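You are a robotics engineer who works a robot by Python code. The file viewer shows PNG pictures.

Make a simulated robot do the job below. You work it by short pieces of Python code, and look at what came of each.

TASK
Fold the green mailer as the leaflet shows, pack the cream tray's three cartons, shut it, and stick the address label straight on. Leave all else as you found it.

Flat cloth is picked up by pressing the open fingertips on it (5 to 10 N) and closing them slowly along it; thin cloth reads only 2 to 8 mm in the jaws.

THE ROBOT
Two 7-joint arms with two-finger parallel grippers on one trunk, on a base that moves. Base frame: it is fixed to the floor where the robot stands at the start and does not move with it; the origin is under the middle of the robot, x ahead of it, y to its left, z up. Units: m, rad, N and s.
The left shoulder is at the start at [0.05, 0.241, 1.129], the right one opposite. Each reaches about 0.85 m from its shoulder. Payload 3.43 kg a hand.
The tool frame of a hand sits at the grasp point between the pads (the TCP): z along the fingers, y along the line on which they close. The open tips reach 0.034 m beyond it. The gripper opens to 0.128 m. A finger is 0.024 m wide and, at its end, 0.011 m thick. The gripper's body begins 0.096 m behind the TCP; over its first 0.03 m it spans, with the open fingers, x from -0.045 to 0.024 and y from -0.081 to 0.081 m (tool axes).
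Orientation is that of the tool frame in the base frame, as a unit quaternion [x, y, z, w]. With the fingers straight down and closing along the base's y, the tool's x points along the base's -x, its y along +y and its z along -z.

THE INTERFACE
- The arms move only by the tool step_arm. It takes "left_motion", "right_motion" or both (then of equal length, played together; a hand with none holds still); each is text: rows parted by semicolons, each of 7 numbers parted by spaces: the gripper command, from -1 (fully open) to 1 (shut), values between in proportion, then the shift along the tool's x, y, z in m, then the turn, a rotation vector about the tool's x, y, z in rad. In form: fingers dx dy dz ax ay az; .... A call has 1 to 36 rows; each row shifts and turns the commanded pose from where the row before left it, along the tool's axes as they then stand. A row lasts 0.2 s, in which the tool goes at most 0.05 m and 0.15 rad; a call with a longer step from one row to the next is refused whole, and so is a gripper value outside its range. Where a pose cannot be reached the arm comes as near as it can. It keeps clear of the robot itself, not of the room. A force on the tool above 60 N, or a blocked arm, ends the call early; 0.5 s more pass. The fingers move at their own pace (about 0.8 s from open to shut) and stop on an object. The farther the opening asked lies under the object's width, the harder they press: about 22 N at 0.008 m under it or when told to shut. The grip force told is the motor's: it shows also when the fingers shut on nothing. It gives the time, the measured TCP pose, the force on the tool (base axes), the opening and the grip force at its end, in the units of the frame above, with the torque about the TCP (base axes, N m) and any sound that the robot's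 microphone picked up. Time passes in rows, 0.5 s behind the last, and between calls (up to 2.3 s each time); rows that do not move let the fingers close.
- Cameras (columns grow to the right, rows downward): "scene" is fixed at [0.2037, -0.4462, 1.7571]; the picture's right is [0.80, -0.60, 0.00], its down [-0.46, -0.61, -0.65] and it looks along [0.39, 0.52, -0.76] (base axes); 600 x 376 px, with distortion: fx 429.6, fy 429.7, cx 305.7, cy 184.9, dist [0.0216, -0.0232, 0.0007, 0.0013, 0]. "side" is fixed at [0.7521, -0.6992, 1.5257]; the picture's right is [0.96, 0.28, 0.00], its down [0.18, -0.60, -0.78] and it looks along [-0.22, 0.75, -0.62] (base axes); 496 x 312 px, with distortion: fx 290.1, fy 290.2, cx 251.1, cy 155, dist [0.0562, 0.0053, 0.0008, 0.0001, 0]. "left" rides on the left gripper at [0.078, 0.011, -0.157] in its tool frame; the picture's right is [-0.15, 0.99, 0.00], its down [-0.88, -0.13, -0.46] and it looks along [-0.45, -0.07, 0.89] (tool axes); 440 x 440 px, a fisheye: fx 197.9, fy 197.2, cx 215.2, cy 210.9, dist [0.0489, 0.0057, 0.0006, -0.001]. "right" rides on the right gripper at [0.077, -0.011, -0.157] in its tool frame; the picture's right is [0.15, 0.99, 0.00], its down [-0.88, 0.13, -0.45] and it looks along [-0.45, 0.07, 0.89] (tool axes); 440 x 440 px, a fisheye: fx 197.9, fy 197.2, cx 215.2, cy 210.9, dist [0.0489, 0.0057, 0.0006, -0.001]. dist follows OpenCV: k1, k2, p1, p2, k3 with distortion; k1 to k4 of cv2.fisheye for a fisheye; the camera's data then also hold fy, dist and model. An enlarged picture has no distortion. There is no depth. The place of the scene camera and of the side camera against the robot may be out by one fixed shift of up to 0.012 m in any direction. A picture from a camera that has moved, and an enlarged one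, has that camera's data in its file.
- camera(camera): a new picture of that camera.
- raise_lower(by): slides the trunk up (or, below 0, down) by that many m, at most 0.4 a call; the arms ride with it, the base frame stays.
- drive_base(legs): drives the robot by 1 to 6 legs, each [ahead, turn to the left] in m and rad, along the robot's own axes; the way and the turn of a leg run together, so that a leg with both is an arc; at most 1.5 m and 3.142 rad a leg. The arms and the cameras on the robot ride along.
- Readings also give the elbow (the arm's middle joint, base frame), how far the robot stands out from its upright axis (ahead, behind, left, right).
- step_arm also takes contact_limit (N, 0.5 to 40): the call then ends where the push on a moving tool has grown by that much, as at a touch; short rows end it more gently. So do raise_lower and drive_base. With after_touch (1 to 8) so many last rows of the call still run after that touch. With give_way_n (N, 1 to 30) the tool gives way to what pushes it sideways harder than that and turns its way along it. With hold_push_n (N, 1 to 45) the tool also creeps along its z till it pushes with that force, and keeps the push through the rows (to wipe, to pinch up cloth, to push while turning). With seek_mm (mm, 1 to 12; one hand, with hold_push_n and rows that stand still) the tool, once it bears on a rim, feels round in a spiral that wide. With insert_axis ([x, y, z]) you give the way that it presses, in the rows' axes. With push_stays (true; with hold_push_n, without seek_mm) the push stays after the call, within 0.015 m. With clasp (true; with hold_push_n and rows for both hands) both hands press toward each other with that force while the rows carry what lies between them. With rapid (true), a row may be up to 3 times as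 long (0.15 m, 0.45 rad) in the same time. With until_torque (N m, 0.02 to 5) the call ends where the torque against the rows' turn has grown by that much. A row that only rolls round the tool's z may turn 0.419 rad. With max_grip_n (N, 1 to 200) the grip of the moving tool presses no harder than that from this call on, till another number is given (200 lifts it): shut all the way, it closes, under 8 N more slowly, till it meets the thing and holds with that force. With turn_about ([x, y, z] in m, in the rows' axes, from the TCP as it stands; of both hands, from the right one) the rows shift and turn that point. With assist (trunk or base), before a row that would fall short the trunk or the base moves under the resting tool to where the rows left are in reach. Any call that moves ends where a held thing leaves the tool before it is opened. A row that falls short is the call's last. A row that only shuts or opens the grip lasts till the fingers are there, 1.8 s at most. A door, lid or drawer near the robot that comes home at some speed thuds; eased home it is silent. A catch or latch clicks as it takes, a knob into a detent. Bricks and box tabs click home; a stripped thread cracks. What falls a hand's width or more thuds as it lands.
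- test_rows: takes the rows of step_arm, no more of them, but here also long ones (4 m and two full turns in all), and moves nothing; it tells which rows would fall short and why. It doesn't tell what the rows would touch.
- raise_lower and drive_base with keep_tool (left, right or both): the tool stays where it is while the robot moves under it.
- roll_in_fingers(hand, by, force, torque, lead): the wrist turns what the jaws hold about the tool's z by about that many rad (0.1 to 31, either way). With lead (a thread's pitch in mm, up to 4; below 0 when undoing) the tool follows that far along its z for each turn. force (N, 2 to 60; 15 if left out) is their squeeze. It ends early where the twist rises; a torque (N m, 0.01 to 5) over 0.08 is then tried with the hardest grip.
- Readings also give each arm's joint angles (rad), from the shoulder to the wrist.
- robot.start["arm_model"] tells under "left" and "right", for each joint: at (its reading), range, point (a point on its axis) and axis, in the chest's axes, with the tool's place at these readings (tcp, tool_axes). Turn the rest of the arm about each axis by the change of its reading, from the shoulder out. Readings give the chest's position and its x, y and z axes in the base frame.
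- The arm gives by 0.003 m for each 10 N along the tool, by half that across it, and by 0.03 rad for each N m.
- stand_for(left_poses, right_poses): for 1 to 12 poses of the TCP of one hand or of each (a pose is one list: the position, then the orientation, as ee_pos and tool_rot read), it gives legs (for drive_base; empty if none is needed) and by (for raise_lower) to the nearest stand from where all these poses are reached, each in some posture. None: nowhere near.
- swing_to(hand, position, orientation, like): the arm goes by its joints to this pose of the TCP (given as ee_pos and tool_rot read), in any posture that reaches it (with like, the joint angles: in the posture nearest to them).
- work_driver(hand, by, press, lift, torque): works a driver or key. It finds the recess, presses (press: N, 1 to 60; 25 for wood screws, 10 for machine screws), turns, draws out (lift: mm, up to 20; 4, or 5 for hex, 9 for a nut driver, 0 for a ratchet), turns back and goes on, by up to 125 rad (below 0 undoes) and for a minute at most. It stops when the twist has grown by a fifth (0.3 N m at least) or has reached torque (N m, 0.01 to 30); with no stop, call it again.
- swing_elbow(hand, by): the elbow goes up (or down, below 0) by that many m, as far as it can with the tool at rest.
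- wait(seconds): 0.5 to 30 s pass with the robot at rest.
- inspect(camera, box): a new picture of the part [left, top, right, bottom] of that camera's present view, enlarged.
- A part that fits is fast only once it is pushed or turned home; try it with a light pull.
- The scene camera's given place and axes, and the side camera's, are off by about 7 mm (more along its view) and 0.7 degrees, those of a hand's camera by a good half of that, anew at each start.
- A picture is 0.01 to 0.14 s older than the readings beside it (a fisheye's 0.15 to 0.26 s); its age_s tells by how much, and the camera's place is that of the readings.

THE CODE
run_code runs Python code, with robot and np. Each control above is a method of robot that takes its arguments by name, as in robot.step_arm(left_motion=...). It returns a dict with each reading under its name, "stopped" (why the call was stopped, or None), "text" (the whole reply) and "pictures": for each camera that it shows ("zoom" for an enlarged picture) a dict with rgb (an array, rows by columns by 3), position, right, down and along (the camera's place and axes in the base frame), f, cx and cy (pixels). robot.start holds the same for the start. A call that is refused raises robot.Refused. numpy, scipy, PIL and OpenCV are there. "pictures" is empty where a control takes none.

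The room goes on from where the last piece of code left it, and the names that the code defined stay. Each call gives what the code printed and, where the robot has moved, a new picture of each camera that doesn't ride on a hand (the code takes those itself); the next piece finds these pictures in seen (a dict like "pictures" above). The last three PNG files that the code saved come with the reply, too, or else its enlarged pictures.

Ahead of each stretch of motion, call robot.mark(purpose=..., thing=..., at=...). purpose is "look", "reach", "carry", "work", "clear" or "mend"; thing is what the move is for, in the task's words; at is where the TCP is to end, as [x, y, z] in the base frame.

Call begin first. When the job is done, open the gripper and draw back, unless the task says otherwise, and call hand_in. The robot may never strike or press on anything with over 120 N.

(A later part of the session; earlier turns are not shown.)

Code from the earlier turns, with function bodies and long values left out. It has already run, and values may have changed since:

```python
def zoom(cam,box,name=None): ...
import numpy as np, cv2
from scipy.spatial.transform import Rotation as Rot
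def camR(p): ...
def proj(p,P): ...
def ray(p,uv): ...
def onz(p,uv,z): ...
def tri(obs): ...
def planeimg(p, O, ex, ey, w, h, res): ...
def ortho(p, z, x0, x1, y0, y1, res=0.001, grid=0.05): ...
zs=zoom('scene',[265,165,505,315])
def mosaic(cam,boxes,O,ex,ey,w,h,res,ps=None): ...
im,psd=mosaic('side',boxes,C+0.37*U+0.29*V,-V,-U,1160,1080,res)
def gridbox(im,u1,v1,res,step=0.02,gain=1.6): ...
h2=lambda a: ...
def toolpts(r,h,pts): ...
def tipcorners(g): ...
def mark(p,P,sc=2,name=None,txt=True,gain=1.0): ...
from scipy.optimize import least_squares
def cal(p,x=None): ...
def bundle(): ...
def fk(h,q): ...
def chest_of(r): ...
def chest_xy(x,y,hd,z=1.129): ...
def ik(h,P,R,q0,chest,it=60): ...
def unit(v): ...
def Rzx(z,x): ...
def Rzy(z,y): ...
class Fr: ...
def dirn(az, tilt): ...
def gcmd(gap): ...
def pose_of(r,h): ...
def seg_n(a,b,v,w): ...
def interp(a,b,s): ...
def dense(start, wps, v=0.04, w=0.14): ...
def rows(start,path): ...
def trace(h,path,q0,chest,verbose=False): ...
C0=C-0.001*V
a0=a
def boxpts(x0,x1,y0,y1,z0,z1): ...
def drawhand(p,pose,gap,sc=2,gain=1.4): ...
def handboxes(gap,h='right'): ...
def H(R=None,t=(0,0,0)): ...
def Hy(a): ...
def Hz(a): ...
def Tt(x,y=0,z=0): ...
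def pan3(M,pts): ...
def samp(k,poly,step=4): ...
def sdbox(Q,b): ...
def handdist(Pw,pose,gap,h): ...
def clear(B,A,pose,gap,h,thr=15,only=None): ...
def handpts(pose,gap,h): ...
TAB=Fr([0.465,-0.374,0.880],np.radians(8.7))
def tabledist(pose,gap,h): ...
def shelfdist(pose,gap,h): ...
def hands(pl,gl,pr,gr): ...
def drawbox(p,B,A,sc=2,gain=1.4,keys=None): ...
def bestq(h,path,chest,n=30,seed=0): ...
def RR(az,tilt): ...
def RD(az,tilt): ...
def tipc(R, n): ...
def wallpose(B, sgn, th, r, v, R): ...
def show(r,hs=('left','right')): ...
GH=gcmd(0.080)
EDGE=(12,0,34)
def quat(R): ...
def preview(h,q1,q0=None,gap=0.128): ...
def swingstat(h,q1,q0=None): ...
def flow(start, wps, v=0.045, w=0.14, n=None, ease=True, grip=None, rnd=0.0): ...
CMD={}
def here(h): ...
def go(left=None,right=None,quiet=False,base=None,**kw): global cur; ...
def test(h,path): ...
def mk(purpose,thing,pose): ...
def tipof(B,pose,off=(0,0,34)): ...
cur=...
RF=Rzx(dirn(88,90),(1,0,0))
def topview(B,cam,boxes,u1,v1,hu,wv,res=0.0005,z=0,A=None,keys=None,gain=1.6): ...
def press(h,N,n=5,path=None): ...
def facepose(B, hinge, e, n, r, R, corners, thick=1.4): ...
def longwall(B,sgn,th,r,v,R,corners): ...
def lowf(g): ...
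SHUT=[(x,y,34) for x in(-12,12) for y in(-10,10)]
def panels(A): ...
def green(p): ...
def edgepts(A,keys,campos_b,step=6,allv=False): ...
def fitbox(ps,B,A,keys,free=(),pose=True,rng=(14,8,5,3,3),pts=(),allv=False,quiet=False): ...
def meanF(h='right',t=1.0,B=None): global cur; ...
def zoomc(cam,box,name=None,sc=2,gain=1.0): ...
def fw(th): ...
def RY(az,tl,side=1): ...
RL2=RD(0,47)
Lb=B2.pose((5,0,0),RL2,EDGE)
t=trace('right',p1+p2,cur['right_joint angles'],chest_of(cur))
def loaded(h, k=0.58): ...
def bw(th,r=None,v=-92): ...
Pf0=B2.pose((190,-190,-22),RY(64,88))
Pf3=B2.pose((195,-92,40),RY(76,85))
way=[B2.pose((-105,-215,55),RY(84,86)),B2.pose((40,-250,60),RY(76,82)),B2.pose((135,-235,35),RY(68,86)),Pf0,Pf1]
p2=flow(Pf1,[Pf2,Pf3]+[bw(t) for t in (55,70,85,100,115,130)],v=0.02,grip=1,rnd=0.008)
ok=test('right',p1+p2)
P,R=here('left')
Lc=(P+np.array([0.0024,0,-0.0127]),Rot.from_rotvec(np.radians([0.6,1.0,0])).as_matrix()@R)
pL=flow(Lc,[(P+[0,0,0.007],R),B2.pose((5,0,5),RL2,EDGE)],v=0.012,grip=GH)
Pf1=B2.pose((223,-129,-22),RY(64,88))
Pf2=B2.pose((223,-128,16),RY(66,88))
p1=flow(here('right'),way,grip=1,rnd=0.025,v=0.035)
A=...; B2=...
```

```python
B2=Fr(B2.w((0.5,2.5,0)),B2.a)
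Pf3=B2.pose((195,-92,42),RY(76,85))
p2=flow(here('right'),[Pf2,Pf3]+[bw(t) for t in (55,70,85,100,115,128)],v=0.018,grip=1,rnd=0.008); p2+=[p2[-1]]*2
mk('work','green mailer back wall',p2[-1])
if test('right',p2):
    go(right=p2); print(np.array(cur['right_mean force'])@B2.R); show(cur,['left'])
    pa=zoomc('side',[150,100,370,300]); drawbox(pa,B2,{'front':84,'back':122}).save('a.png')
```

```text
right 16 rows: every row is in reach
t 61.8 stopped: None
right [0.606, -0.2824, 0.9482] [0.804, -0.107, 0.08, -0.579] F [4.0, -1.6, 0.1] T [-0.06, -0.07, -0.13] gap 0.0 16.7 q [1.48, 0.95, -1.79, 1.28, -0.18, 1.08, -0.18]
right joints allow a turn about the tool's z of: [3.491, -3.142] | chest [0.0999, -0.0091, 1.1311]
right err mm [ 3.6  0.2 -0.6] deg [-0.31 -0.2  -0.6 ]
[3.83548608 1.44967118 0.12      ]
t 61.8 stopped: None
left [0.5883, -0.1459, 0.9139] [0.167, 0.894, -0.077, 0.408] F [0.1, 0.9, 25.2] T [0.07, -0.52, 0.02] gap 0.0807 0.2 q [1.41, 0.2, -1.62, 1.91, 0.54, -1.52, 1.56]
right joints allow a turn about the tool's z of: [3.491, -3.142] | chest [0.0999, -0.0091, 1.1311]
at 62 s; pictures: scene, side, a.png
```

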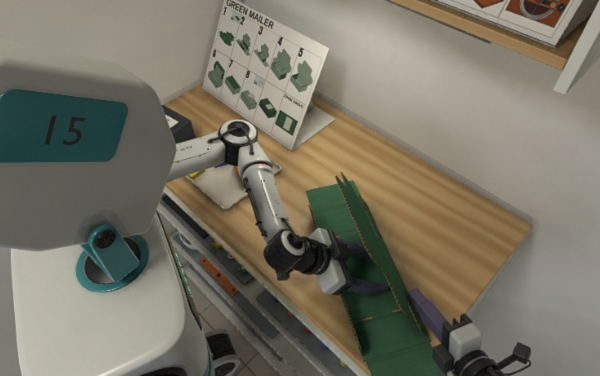

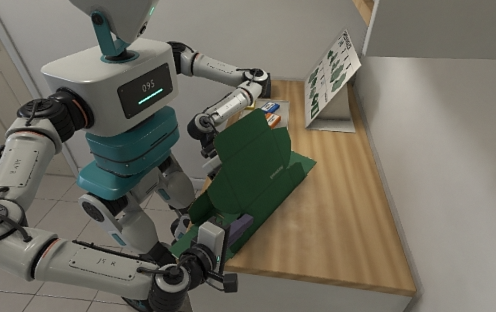

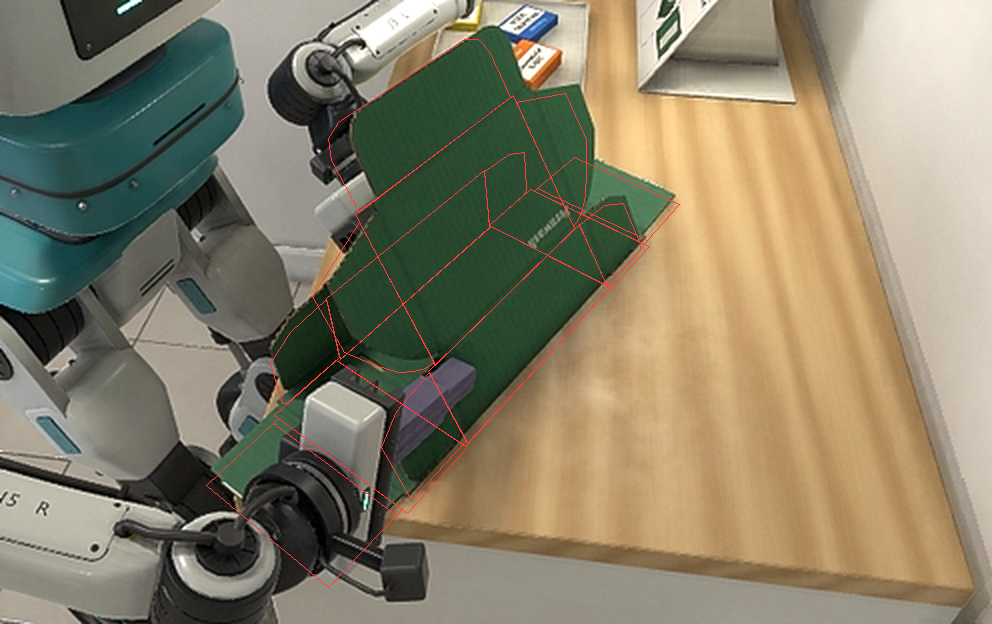

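```python
pb=zoomc('scene',[280,160,480,376]); pl=zoomc('left',[20,70,420,330]); pr=zoomc('right',[100,90,370,330])
Bx,A=fitbox([pa,pb,pl],B2,{'front':84,'back':116,'lid':0},['front','earFL','earFR','inL','inR','outL','outR','tuck','flapL','earBL','back'],free=['front','back','lid'],rng=(10,6,4,3,3))
drawbox(pa,Bx,A).save('a.png'); drawbox(pb,Bx,A).save('b.png'); drawbox(pr,Bx,A).save('c.png')
print(clear(Bx,A,here('right'),0,'right'),clear(Bx,A,here('left'),.08,'left'))
```

```text
fit d(u,v,deg) [-8.36  7.51  0.84] {'front': 80.5, 'back': 115.4, 'lid': 1.3} n 379 med 0.73
{'back': (np.float64(-1.4), 'tip+'), 'earBR': (np.float64(-1.8), 'tip+'), 'lid': (np.float64(5.0), 'tip-'), 'flapR': (np.float64(6.6), 'tip-')} {'floor': (np.float64(0.8), 'tip+'), 'front': (np.float64(7.9), 'body')}
at 62 s; pictures: a.png, b.png, c.png
```

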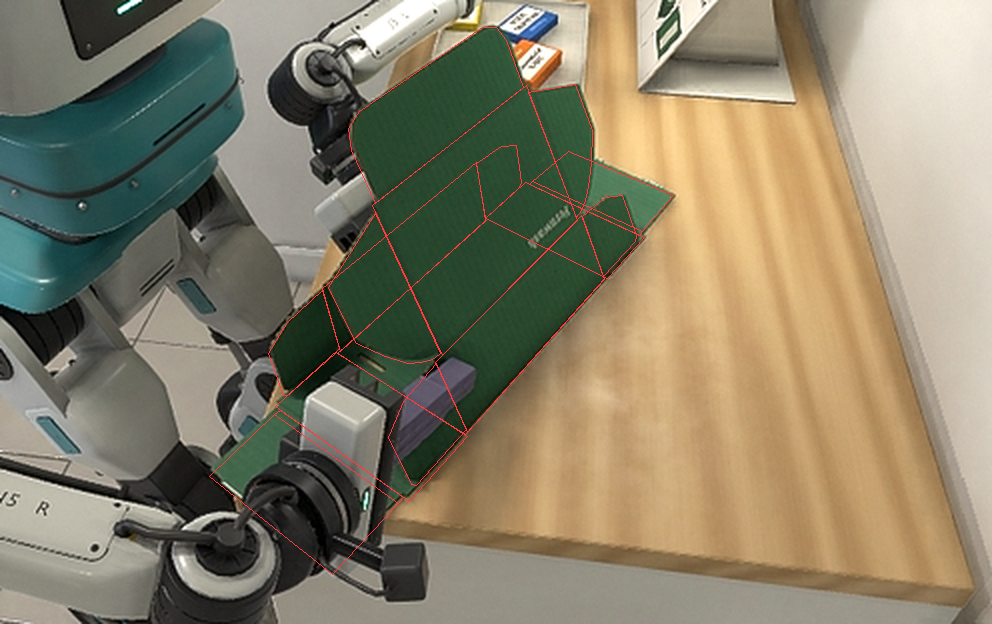

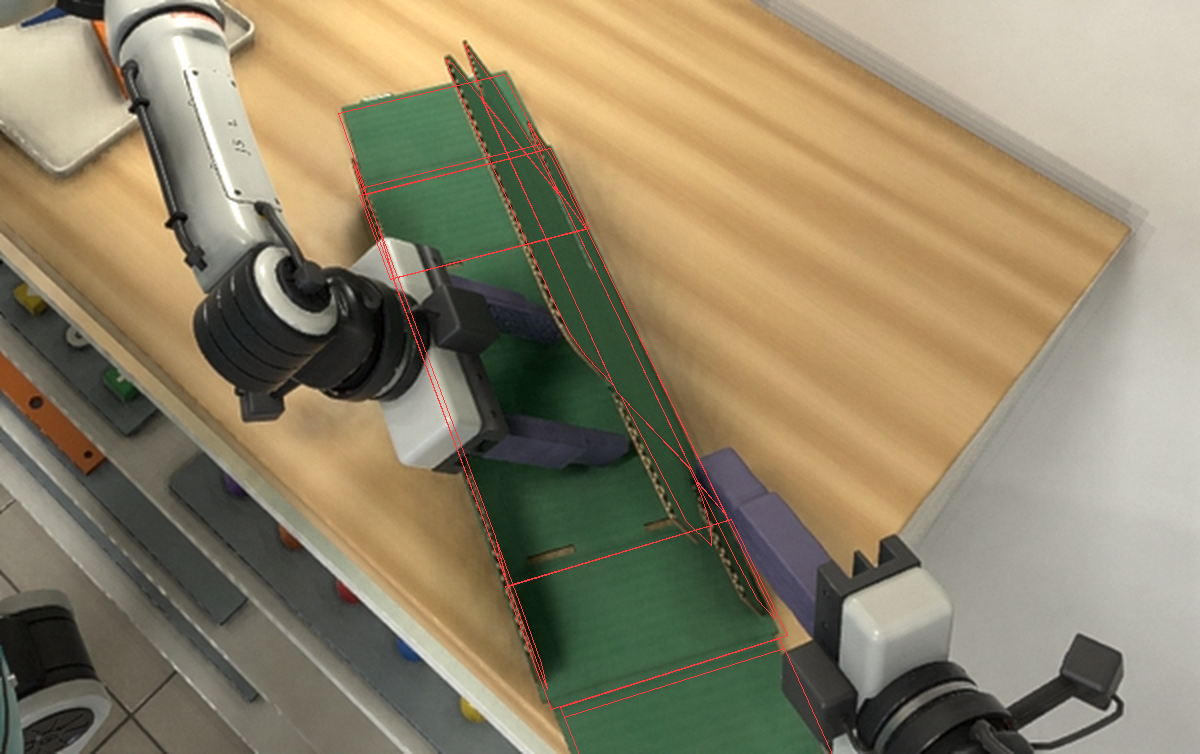

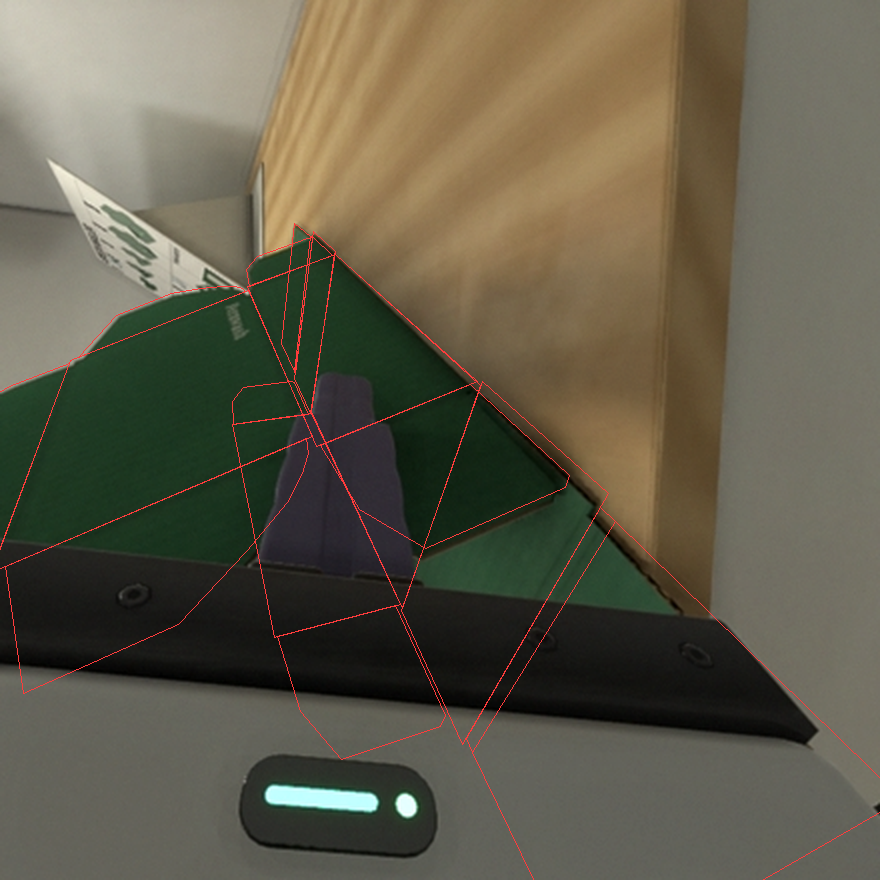

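```python
B2=Bx
def bw(th,r=None,v=-90):
    az=np.interp(th,[50,90,125],[85,90,99]); tl=np.interp(th,[50,70,100,140],[80,76,76,70]); r=r or np.interp(th,[50,90,140],[62,59,58])
    return longwall(B2,1,th,r,v,RY(az,tl),SHUT)
print(clear(B2,{'front':84,'back':141,'lid':-14},bw(141),0,'right'),hands(here('left'),.08,bw(150),0))
p2=flow(CMD['right'],[bw(t) for t in (128,140,156)],v=0.006,grip=1,ease=False)
mk('work','green mailer back wall',p2[-1])
go(right=p2,base={'right':CMD['right']},contact_limit=15); show(cur,['left'])
meanF()
pa=zoomc('side',[150,100,370,300]); pb=zoomc('scene',[280,160,480,376]); pr=zoomc('right',[100,90,370,330])
Bx,A=fitbox([pa,pb,pr],B2,{'front':83,'back':135,'lid':-5},['front','earFL','earFR','inL','inR','outL','outR','tuck','flapL','back'],free=['back','lid'],rng=(12,6,4,3,3))
drawbox(pa,Bx,A).save('a.png'); drawbox(pb,Bx,A).save('b.png'); drawbox(pr,Bx,A).save('c.png')
```

```text
{'back': (np.float64(1.0), 'tip+'), 'earBR': (np.float64(4.9), 'tip+'), 'lid': (np.float64(11.0), 'tip+'), 'flapR': (np.float64(13.9), 'tip+')} (np.float64(32.3), 'tip-')
t 64.1 stopped: stopped in row 7 (right hand): the force on the tool changed by as much as was asked; the commanded pose now lies on the row's line, as far along as the tool got
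right [0.596, -0.2705, 0.9399] [0.811, -0.086, 0.066, -0.575] F [4.5, -2.5, 3.9] T [0.01, -0.04, -0.08] gap 0.0 16.7 q [1.5, 0.93, -1.83, 1.3, -0.18, 1.09, -0.2]
right joints allow a turn about the tool's z of: [3.491, -3.142] | stopped in row 7 (right hand): the force on the tool changed by as much as was asked; the commanded pose now lies on the row's line, as far along as the tool got | chest [0.1006, -0.0092, 1.1295]
right err mm [11.  -6.1 12.7] deg [ 0.61 -0.61 -0.87]
t 64.1 stopped: stopped in row 7 (right hand): the force on the tool changed by as much as was asked; the commanded pose now lies on the row's line, as far along as the tool got
left [0.5867, -0.1459, 0.9137] [0.168, 0.893, -0.078, 0.411] F [-1.2, -0.5, 25.4] T [0.06, -0.65, 0.05] gap 0.0807 0.2 q [1.41, 0.2, -1.63, 1.92, 0.53, -1.52, 1.56]
right joints allow a turn about the tool's z of: [3.491, -3.142] | stopped in row 7 (right hand): the force on the tool changed by as much as was asked; the commanded pose now lies on the row's line, as far along as the tool got | chest [0.1006, -0.0092, 1.1295]
right t 65.1 mean F(box) [ 4.17 -2.34  4.62]
fit d(u,v,deg) [-3.19  2.29 -0.64] {'back': 141.8, 'lid': -14.2} n 319 med 0.71
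at 65 s; pictures: scene, side, a.png, b.png, c.png
```

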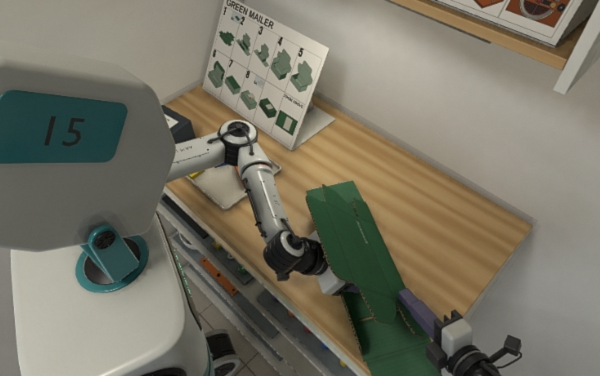

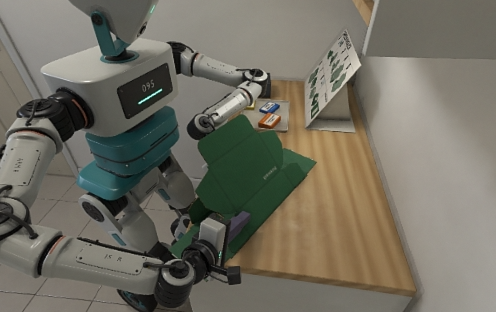

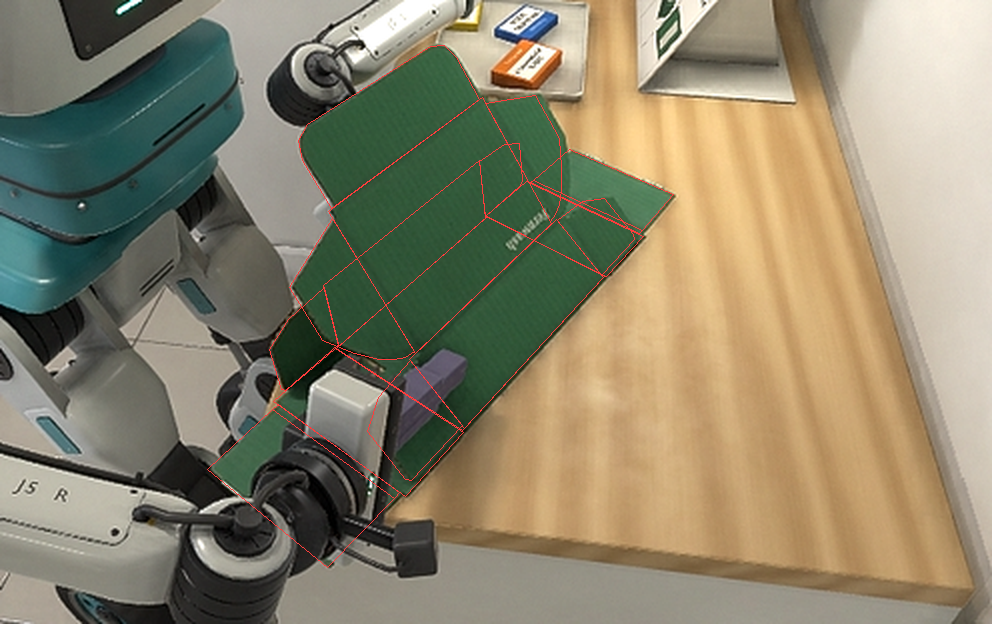

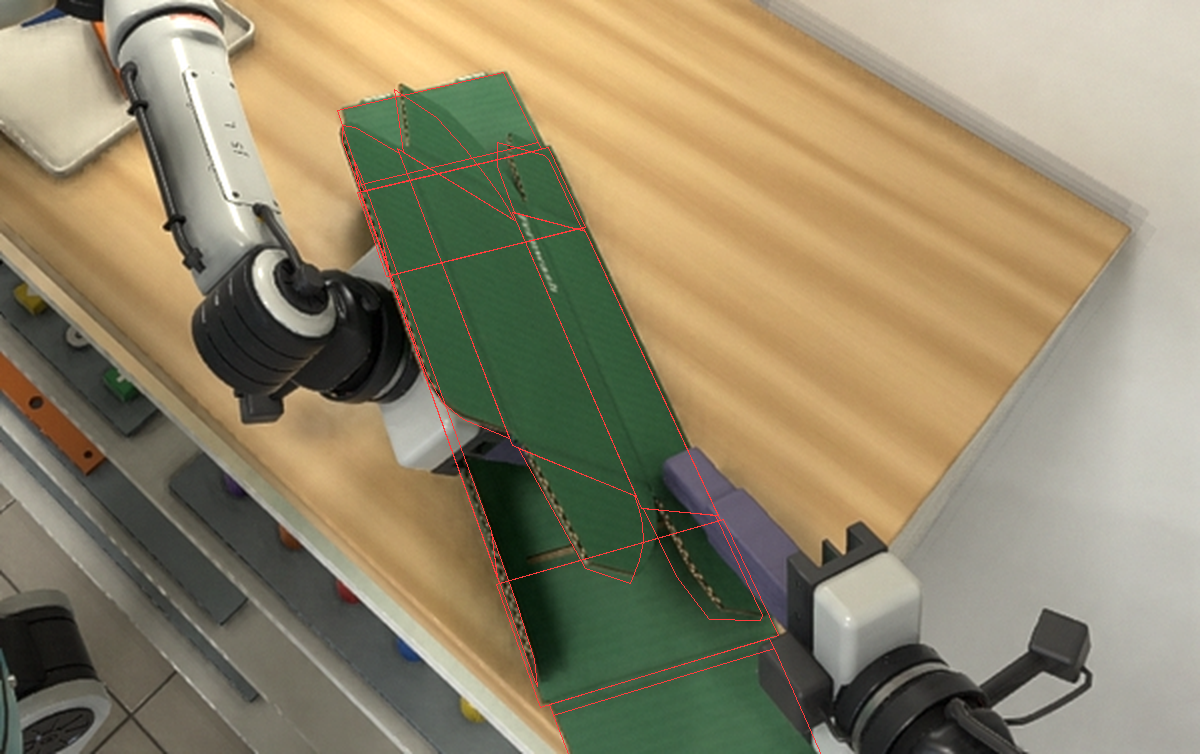

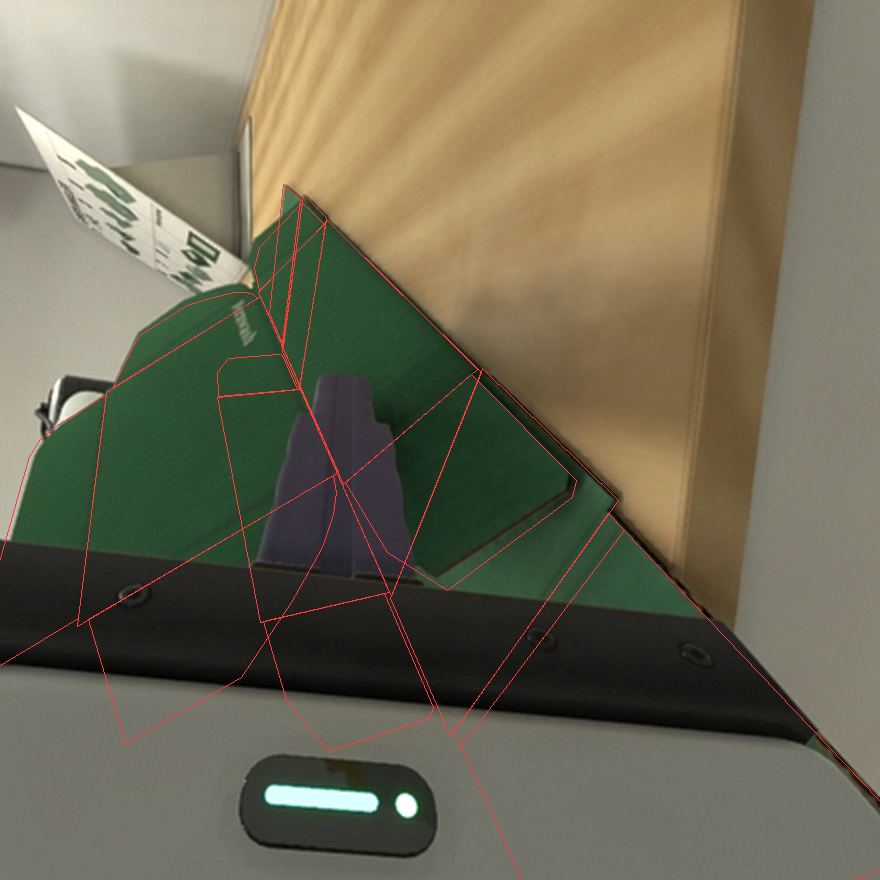

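```python
B2=Bx
P,R=here('right'); t=np.radians(137); n=B2.R@np.array([-np.sin(t),0,np.cos(t)])
tg=(P+0.008*n,R); mk('work','green mailer back wall',tg)
go(right=flow((P,R),[tg],n=3,ease=False,grip=1))
for i in range(3): meanF(t=5.0); print(here('right')[0])
pa=zoomc('side',[150,100,370,300]); pb=zoomc('scene',[280,160,480,376]); pr=zoomc('right',[100,90,370,330])
drawbox(pb,B2,{'front':83,'back':138,'lid':-9}).save('b.png'); drawbox(pa,B2,{'front':83,'back':138,'lid':-9}).save('a.png')
```

```text
t 66.0 stopped: None
right [0.5936, -0.2675, 0.9381] [0.812, -0.087, 0.066, -0.573] F [7.2, -7.1, 8.6] T [0.12, -0.14, -0.19] gap 0.0 16.6 q [1.49, 0.94, -1.83, 1.32, -0.18, 1.08, -0.2]
right joints allow a turn about the tool's z of: [3.491, -3.142] | chest [0.1006, -0.0094, 1.1297]
right err mm [2.6 0.8 4. ] deg [ 0.2  -0.27 -0.46]
right t 71.1 mean F(box) [ 7.94 -3.27  8.32]
[ 0.5934 -0.2673  0.9379]
right t 76.1 mean F(box) [ 7.88 -3.13  8.23]
[ 0.5933 -0.2671  0.9379]
right t 81.1 mean F(box) [ 7.57 -3.02  8.34]
[ 0.593  -0.2681  0.9385]
at 81 s; pictures: scene, side, b.png, a.png
```

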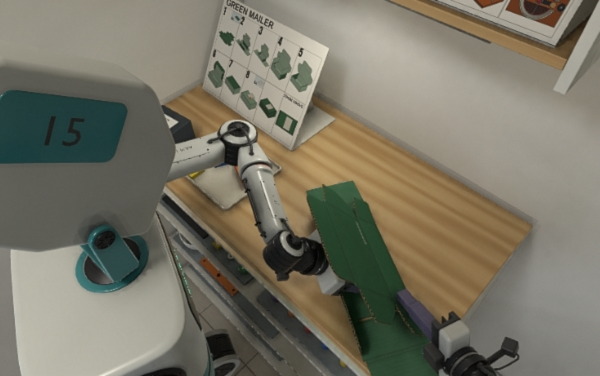

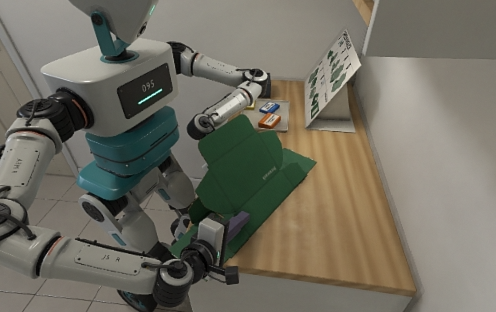

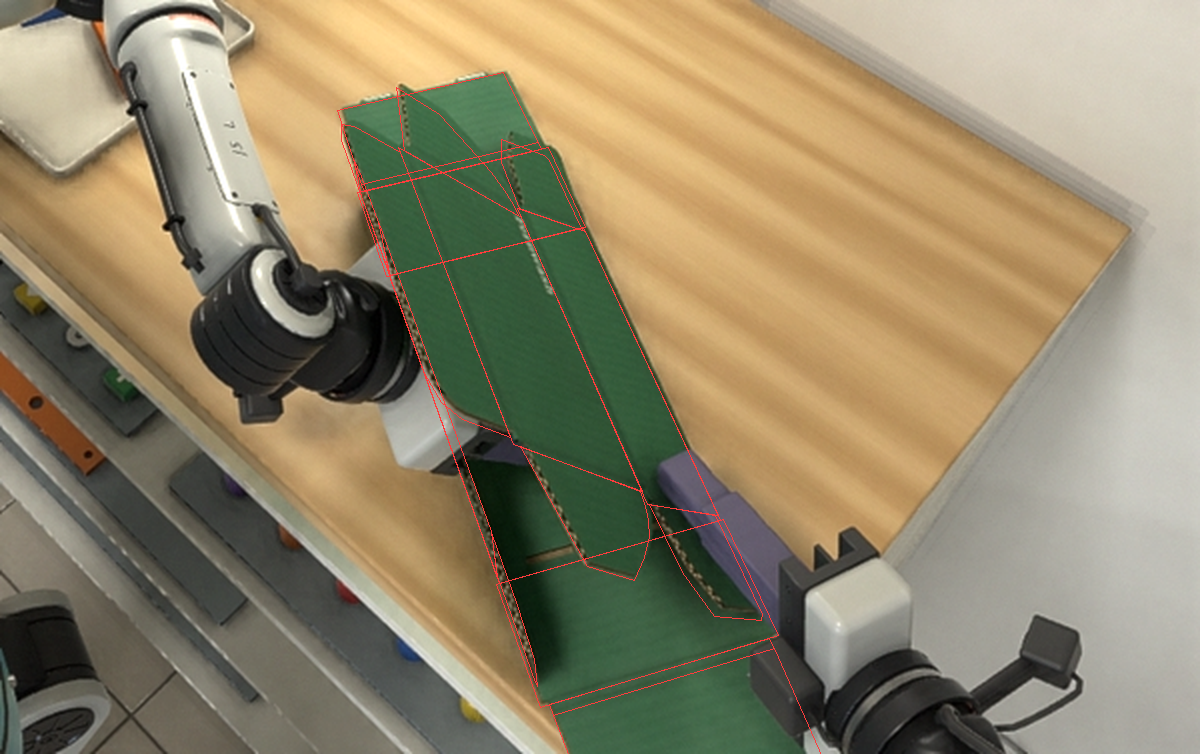

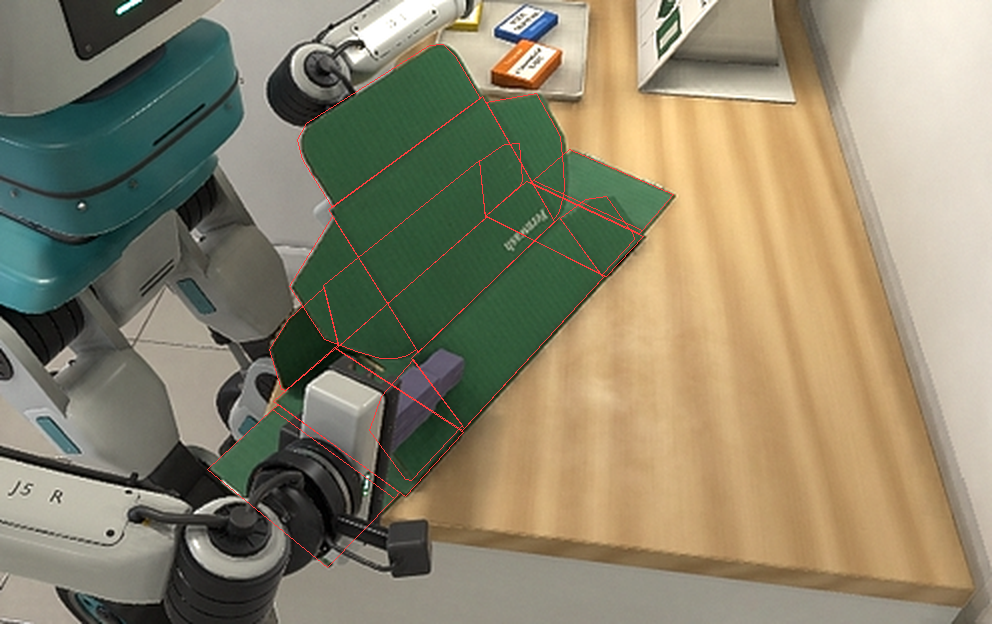

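```python
path=flow(CMD['right'],[bw(t) for t in (135,120,105,90,76)],v=0.018,grip=1); path+=[path[-1]]
print(clear(B2,{'back':80},path[-1],0,'right'))
mk('work','green mailer back wall',path[-1]); go(right=path,base={'right':CMD['right']})
def look3(): 
    global pa,pb,pl,pr
    pa=zoomc('side',[150,95,380,300]); pb=zoomc('scene',[270,150,510,376]); pl=zoomc('left',[20,70,420,330]); pr=zoomc('right',[70,80,370,330])
look3()
Bx,A=fitbox([pa,pb,pl],B2,{'front':83,'back':84,'lid':-3},['front','earFL','earFR','inL','inR','outL','outR','tuck','flapL','flapR','back','earBL'],free=['back','lid','front'],rng=(25,12,6,4,3,3))
drawbox(pa,Bx,A).save('a.png'); drawbox(pb,Bx,A).save('b.png'); drawbox(pr,Bx,A).save('c.png'); print(clear(Bx,A,here('right'),0,'right'))
```

```text
{'back': (np.float64(2.8), 'tip-'), 'earBR': (np.float64(1.3), 'fing-'), 'lid': (np.float64(7.7), 'tip-'), 'flapR': (np.float64(6.4), 'fing-')}
t 83.1 stopped: None
right [0.6382, -0.2809, 0.9343] [0.774, -0.154, 0.117, -0.602] F [0.2, 0.5, -0.4] T [0.01, 0.0, -0.01] gap 0.0 17.2 q [1.4, 0.9, -1.75, 1.23, -0.08, 0.98, -0.23]
right joints allow a turn about the tool's z of: [3.491, -3.142] | chest [0.1008, -0.0091, 1.1297]
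right err mm [-1.6  4.3 -4.3] deg [-0.18  0.34  0.64]
fit d(u,v,deg) [ 3.61 -1.73 -0.02] {'back': 83.4, 'lid': 0.8, 'front': 80.0} n 428 med 0.9
{'back': (np.float64(0.3), 'tip-'), 'earBR': (np.float64(-1.1), 'fing-'), 'lid': (np.float64(10.7), 'tip-'), 'flapR': (np.float64(8.0), 'fing-'), 'inR': (np.float64(11.9), 'body')}
at 83 s; pictures: scene, side, a.png, b.png, c.png
```

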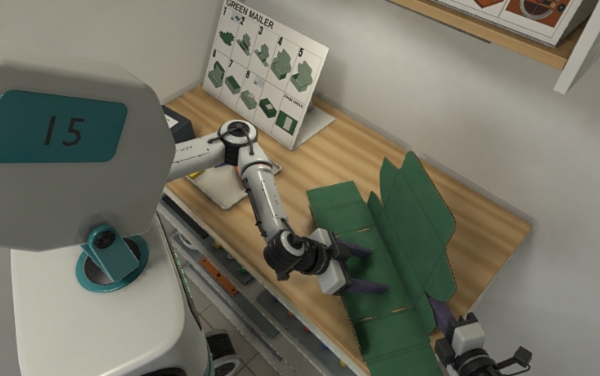

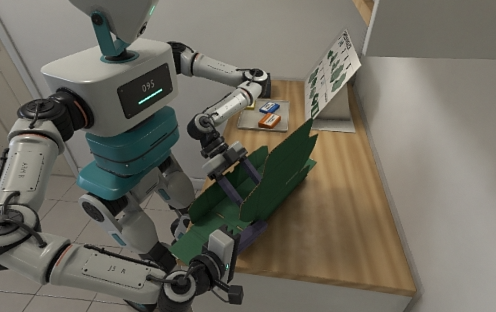

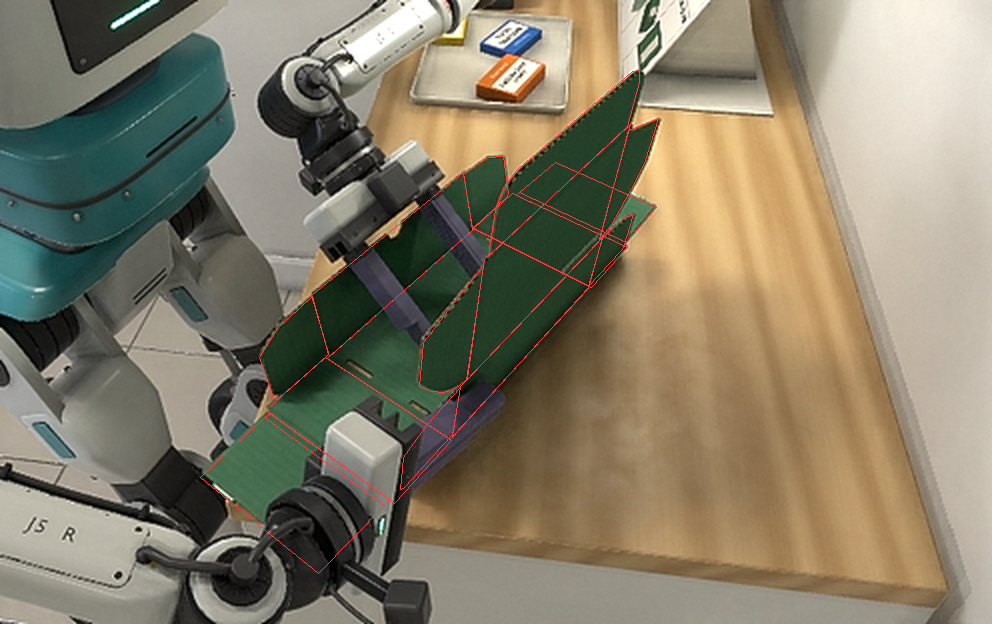

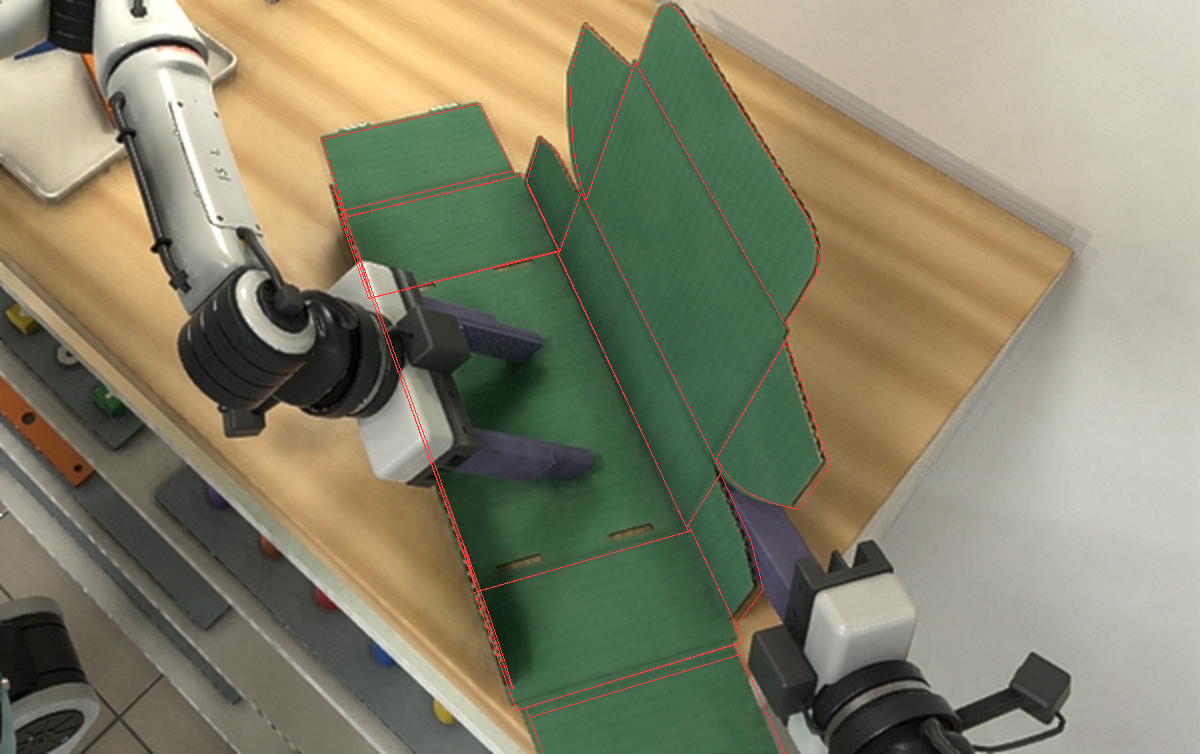

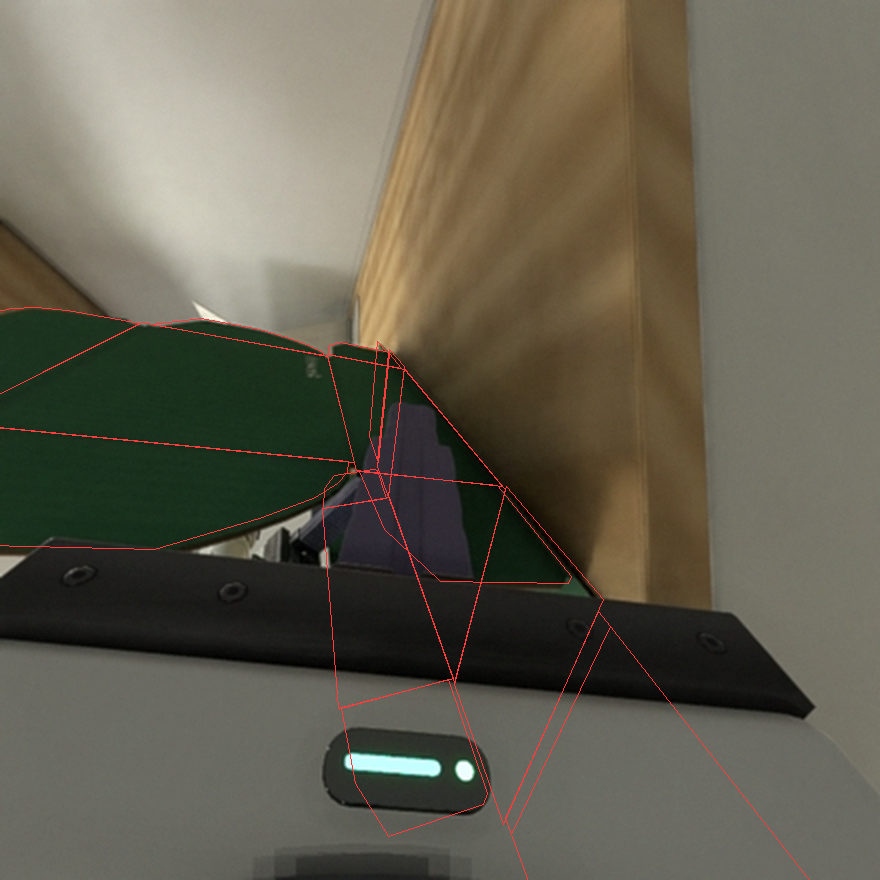

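```python
lib6=r'''
SLOT={'RF':(-37.7,-106.8),'RB':(37.7,-106.8),'LF':(-37.7,106.8),'LB':(37.7,106.8)}
def slots(p,B,res=0.25,w=16):
    out={}
    for k,(u,v) in SLOT.items():
        hu,hv=15+w,w; q=dict(p); q['rgb']=green(p)
        g=planeimg(q,B.w((u+hu,v+hv,0)),-B.R[:,1],-B.R[:,0],int(2*hv/res),int(2*hu/res),res/1000)
        q['rgb']=p['rgb'][...,1].astype(np.float32)-p['rgb'][...,0]; g=planeimg(q,B.w((u+hu,v+hv,0)),-B.R[:,1],-B.R[:,0],int(2*hv/res),int(2*hu/res),res/1000)
        m=(g<0.3*np.percentile(g,60)).astype(np.uint8); n,lab,stt,cen=cv2.connectedComponentsWithStats(m)
        for i in range(1,n):
            x,y,ww,hh,ar=stt[i]
            if 27<hh*res<33 and ww*res<10 and 60<ar*res*res<230:
                out[k]=(u+hu-(y+hh/2-.5)*res,v+hv-cen[i][0]*res)
    return out
def slotpose(ps,B,quiet=False):
    X=[];Y=[]
    for p in ps:
        s=slots(p,B)
        if not quiet: print(p['cam'],{k:(np.array(v)-SLOT[k]).round(1).tolist() for k,v in s.items()})
        for k,v in s.items(): X.append(SLOT[k]); Y.append(v)
    X=np.array(X);Y=np.array(Y)
    f=lambda x:np.r_[(X@Rot.from_euler('z',x[2],degrees=True).as_matrix()[:2,:2].T+x[:2]-Y).ravel(),x[2]*0.3]
    x=least_squares(f,np.zeros(3)).x
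    if not quiet: print('slot pose',x.round(2))
    return Fr(B.w((x[0],x[1],0)),B.a+np.radians(x[2]))
'''
open('lib6.py','w').write(lib6); exec(lib6)
_=slotpose([cal(p) for p in psd[4:8]]+[cal(zs)],Fr(C0,a0))
s1=zoomc('scene',[330,290,430,352]); s2=zoomc('scene',[310,200,410,262]); s3=zoomc('side',[200,180,280,240])
B2=slotpose([s1,s2,s3],Bx)
_,A=fitbox([pa,pb,pl],B2,A,['front','earFL','earFR','tuck','flapL','flapR','back','earBL'],free=['back','lid','front'],pose=False,rng=(6,4,3,3))
for p in (pa,pl): fitbox([p],B2,A,['front','earFL','earFR'],free=['front'],pose=False,rng=(6,4,3,3))
drawbox(pl,B2,A).save('a.png'); drawbox(s1,B2,A).save('b.png'); drawbox(s2,B2,A).save('c.png'); print(clear(B2,A,here('right'),0,'right'),clear(B2,A,here('left'),0.08,'left'))
```

```text
side {'LF': [-0.4, 0.3], 'LB': [0.0, 0.2]}
side {'RB': [0.0, 0.2]}
side {}
side {}
scene {'RF': [-0.1, 0.6], 'LF': [-0.1, 0.6], 'LB': [-0.2, 0.5]}
slot pose [-0.14  0.41  0.01]
scene {'RF': [-2.2, 3.3], 'RB': [-2.2, 3.0]}
scene {'LB': [-1.5, 2.4]}
side {'RF': [-1.9, 2.7]}
slot pose [-1.8   2.84 -0.18]
fit d(u,v,deg) [0. 0. 0.] {'back': 84.5, 'lid': -1.2, 'front': 81.7} n 306 med 1.54
fit d(u,v,deg) [0. 0. 0.] {'front': 82.0} n 55 med 0.1
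fit d(u,v,deg) [0. 0. 0.] {'front': 80.8} n 48 med 0.77
{'back': (np.float64(3.8), 'tip-'), 'earBR': (np.float64(2.6), 'fing-'), 'lid': (np.float64(12.1), 'tip-'), 'flapR': (np.float64(9.6), 'fing-'), 'inR': (np.float64(11.9), 'body')} {'floor': (np.float64(1.0), 'tip+'), 'front': (np.float64(8.7), 'fing+')}
at 83 s; pictures: a.png, b.png, c.png
```

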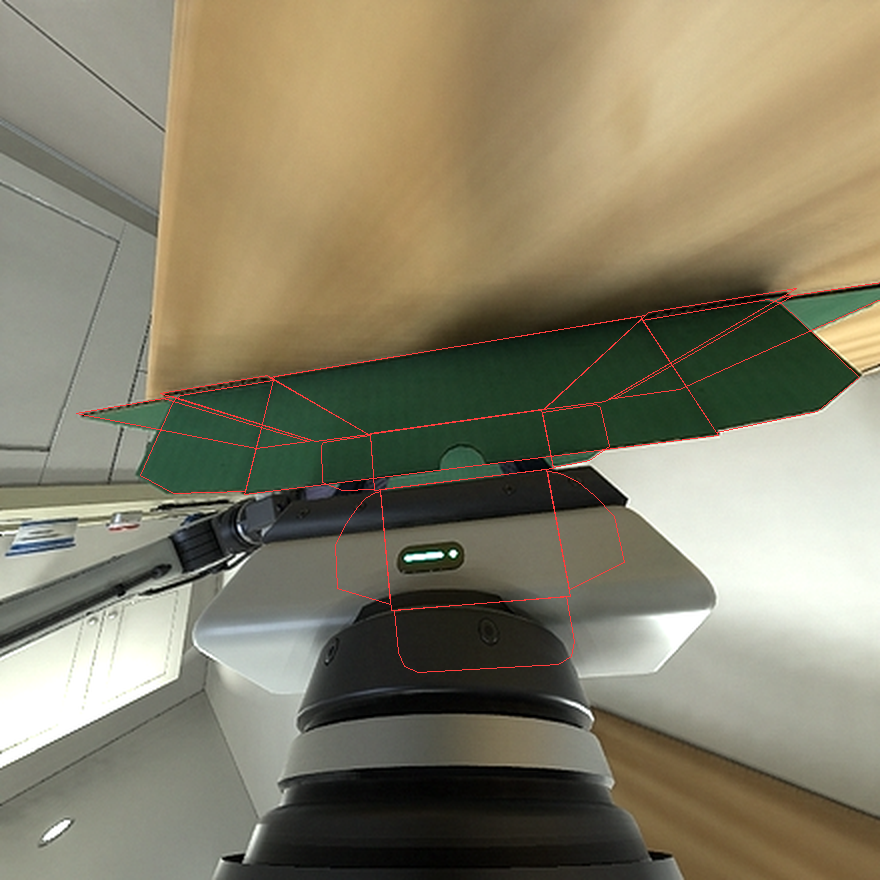

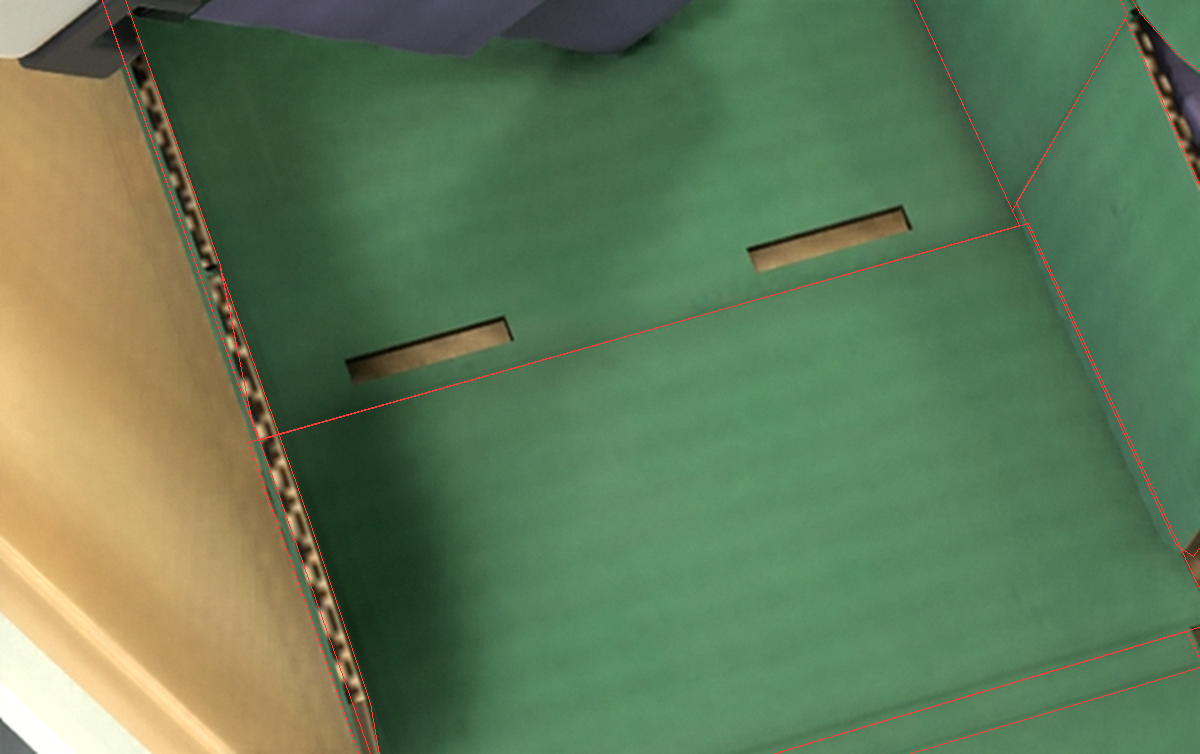

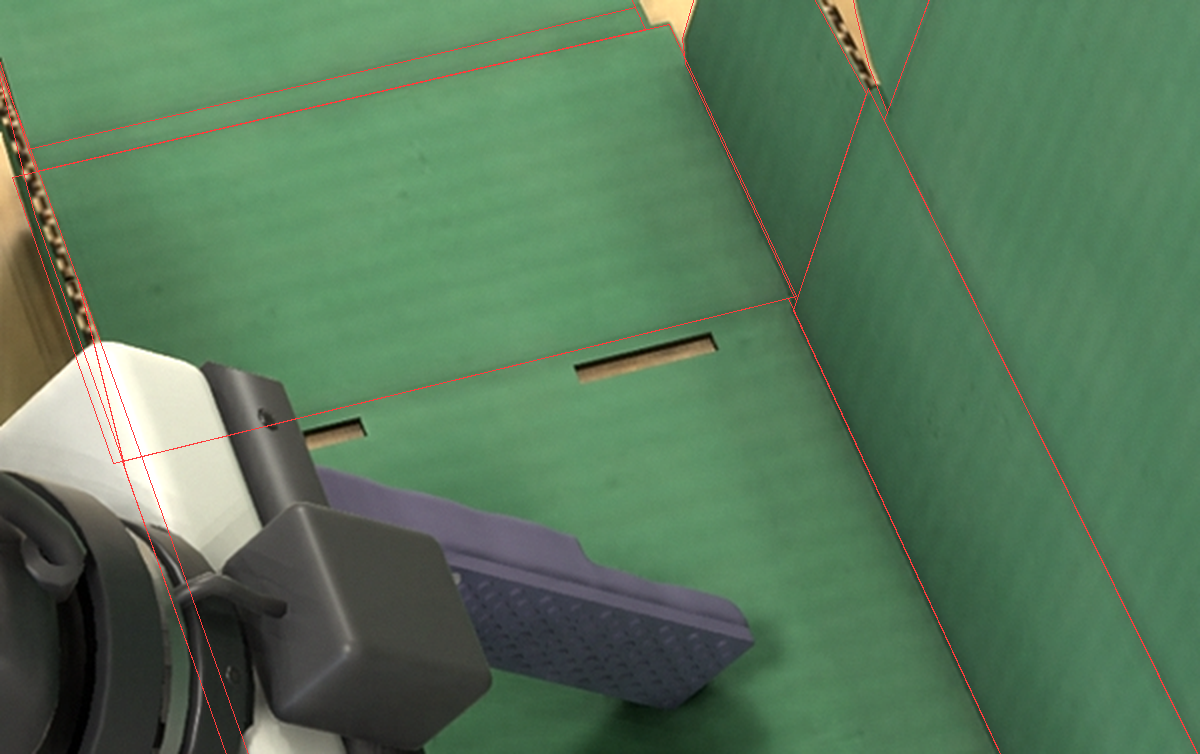

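```python
A={'front':81.7,'back':84.5}
def panelpose(B,A,k,loc,R,corners=SHUT):
    # tip against the outer face of panel k at its local point loc
    M=panels(A)[k][0]; return facepose(B,M[:3,3]+M[:3,1]*loc[1],M[:3,0],M[:3,2],loc[0],R,corners)
def earpose(B,A,k,phi,R,d=50,h=32,dw=0):
    wall='front' if k[3]=='F' else 'back'; A2={**A,k:phi}; A2[wall]=A[wall]+dw*np.cos(np.radians(phi))*min(1,phi/40)
    sg=np.sign(panels(A2)[k][1][0][1]); return panelpose(B,A2,k,(d,sg*h),R),A2
def earpath(B,A,k,Rf,phis=(-4,20,45,70,95,118,139)):
    return [earpose(B,A,k,ph,Rf(ph),dw=6) for ph in phis]
EB=earpath(B2,A,'earBR',lambda ph:RY(np.interp(ph,[0,90,139],[102,92,85]),64))
EF=earpath(B2,{**A,'earBR':80},'earFR',lambda ph:RY(np.interp(ph,[0,90,139],[78,86,92]),64))
for p,Ax in EB+EF: print(tipof(B2,p),tabledist(p,0,'right'),clear(B2,Ax,p,0,'right',thr=10),hands(here('left'),.04,p,0)[0],clear(B2,Ax,here('left'),.04,'left',only=['earBR','earFR']))
pB=flow(here('right'),[B2.pose((101,-135,42),RY(97,68))]+[p for p,_ in EB],v=0.016,grip=1,rnd=0.004); print(len(pB)); test('right',pB)
for p in pB[:7]: print(tipof(B2,p),clear(B2,A,p,0,'right',thr=10))
```

```text
[  93.1 -160.6   28.5] 21.3 {'earBR': (np.float64(0.7), 'tip-')} 126.1 {}
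[  70.3 -159.5   30.7] 23.5 {'earBR': (np.float64(1.4), 'tip-')} 117.9 {}
[  50.5 -149.2   31.1] 23.9 {'earBR': (np.float64(1.3), 'tip-')} 104.0 {}
[  39.5 -132.    32.6] 25.4 {'earBR': (np.float64(1.3), 'tip-')} 83.5 {}
[  17.9 -112.    36.4] 29.3 {'earBR': (np.float64(0.1), 'tip-')} 57.8 {}
[ 21.1 -91.7  38.3] 31.1 {'earBR': (np.float64(0.7), 'tip-')} 38.2 {}
[ 33.  -76.1  37.9] 30.7 {'earBR': (np.float64(0.8), 'tip-')} 30.8 {'earBR': (np.float64(13.5), 'tip-')}
[ -95.  -161.    27.3] 20.1 {'earFR': (np.float64(0.6), 'tip-')} 85.3 {}
[ -72.2 -159.5   30.7] 23.5 {'earFR': (np.float64(1.2), 'tip-')} 82.0 {}
[ -52.6 -149.    32. ] 24.8 {'earFR': (np.float64(1.3), 'tip-')} 77.1 {}
[ -41.5 -131.7   34.1] 26.9 {'earFR': (np.float64(0.9), 'tip-')} 68.3 {}
[ -19.  -112.3   39.1] 31.9 {'earFR': (np.float64(-0.0), 'tip-')} 57.0 {}
[-23.8 -92.2  40.6] 33.4 {'earFR': (np.float64(0.7), 'tip-')} 37.4 {}
[-35.3 -76.3  39.7] 32.5 {'earFR': (np.float64(0.5), 'tip-')} 21.5 {'earFR': (np.float64(7.6), 'fing-')}
15
right 15 rows: every row is in reach
[ 95.6 -95.   43. ] {'back': (np.float64(5.4), 'tip-'), 'earBR': (np.float64(4.7), 'fing-')}
[  97.6 -110.3   42.6] {'back': (np.float64(7.8), 'tip-'), 'earBR': (np.float64(7.8), 'tip-')}
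[  99.7 -125.7   42.2] {'earBR': (np.float64(9.7), 'tip-')}
[  99.2 -140.7   39. ] {'earBR': (np.float64(9.4), 'tip-')}
[  94.8 -155.    31.4] {'earBR': (np.float64(5.7), 'tip-')}
[  84.3 -160.2   29.3] {'earBR': (np.float64(-3.7), 'tip-')}
[  70.  -159.    30.6] {'earBR': (np.float64(-6.2), 'tip+')}
at 83 s; pictures: scene, side
```

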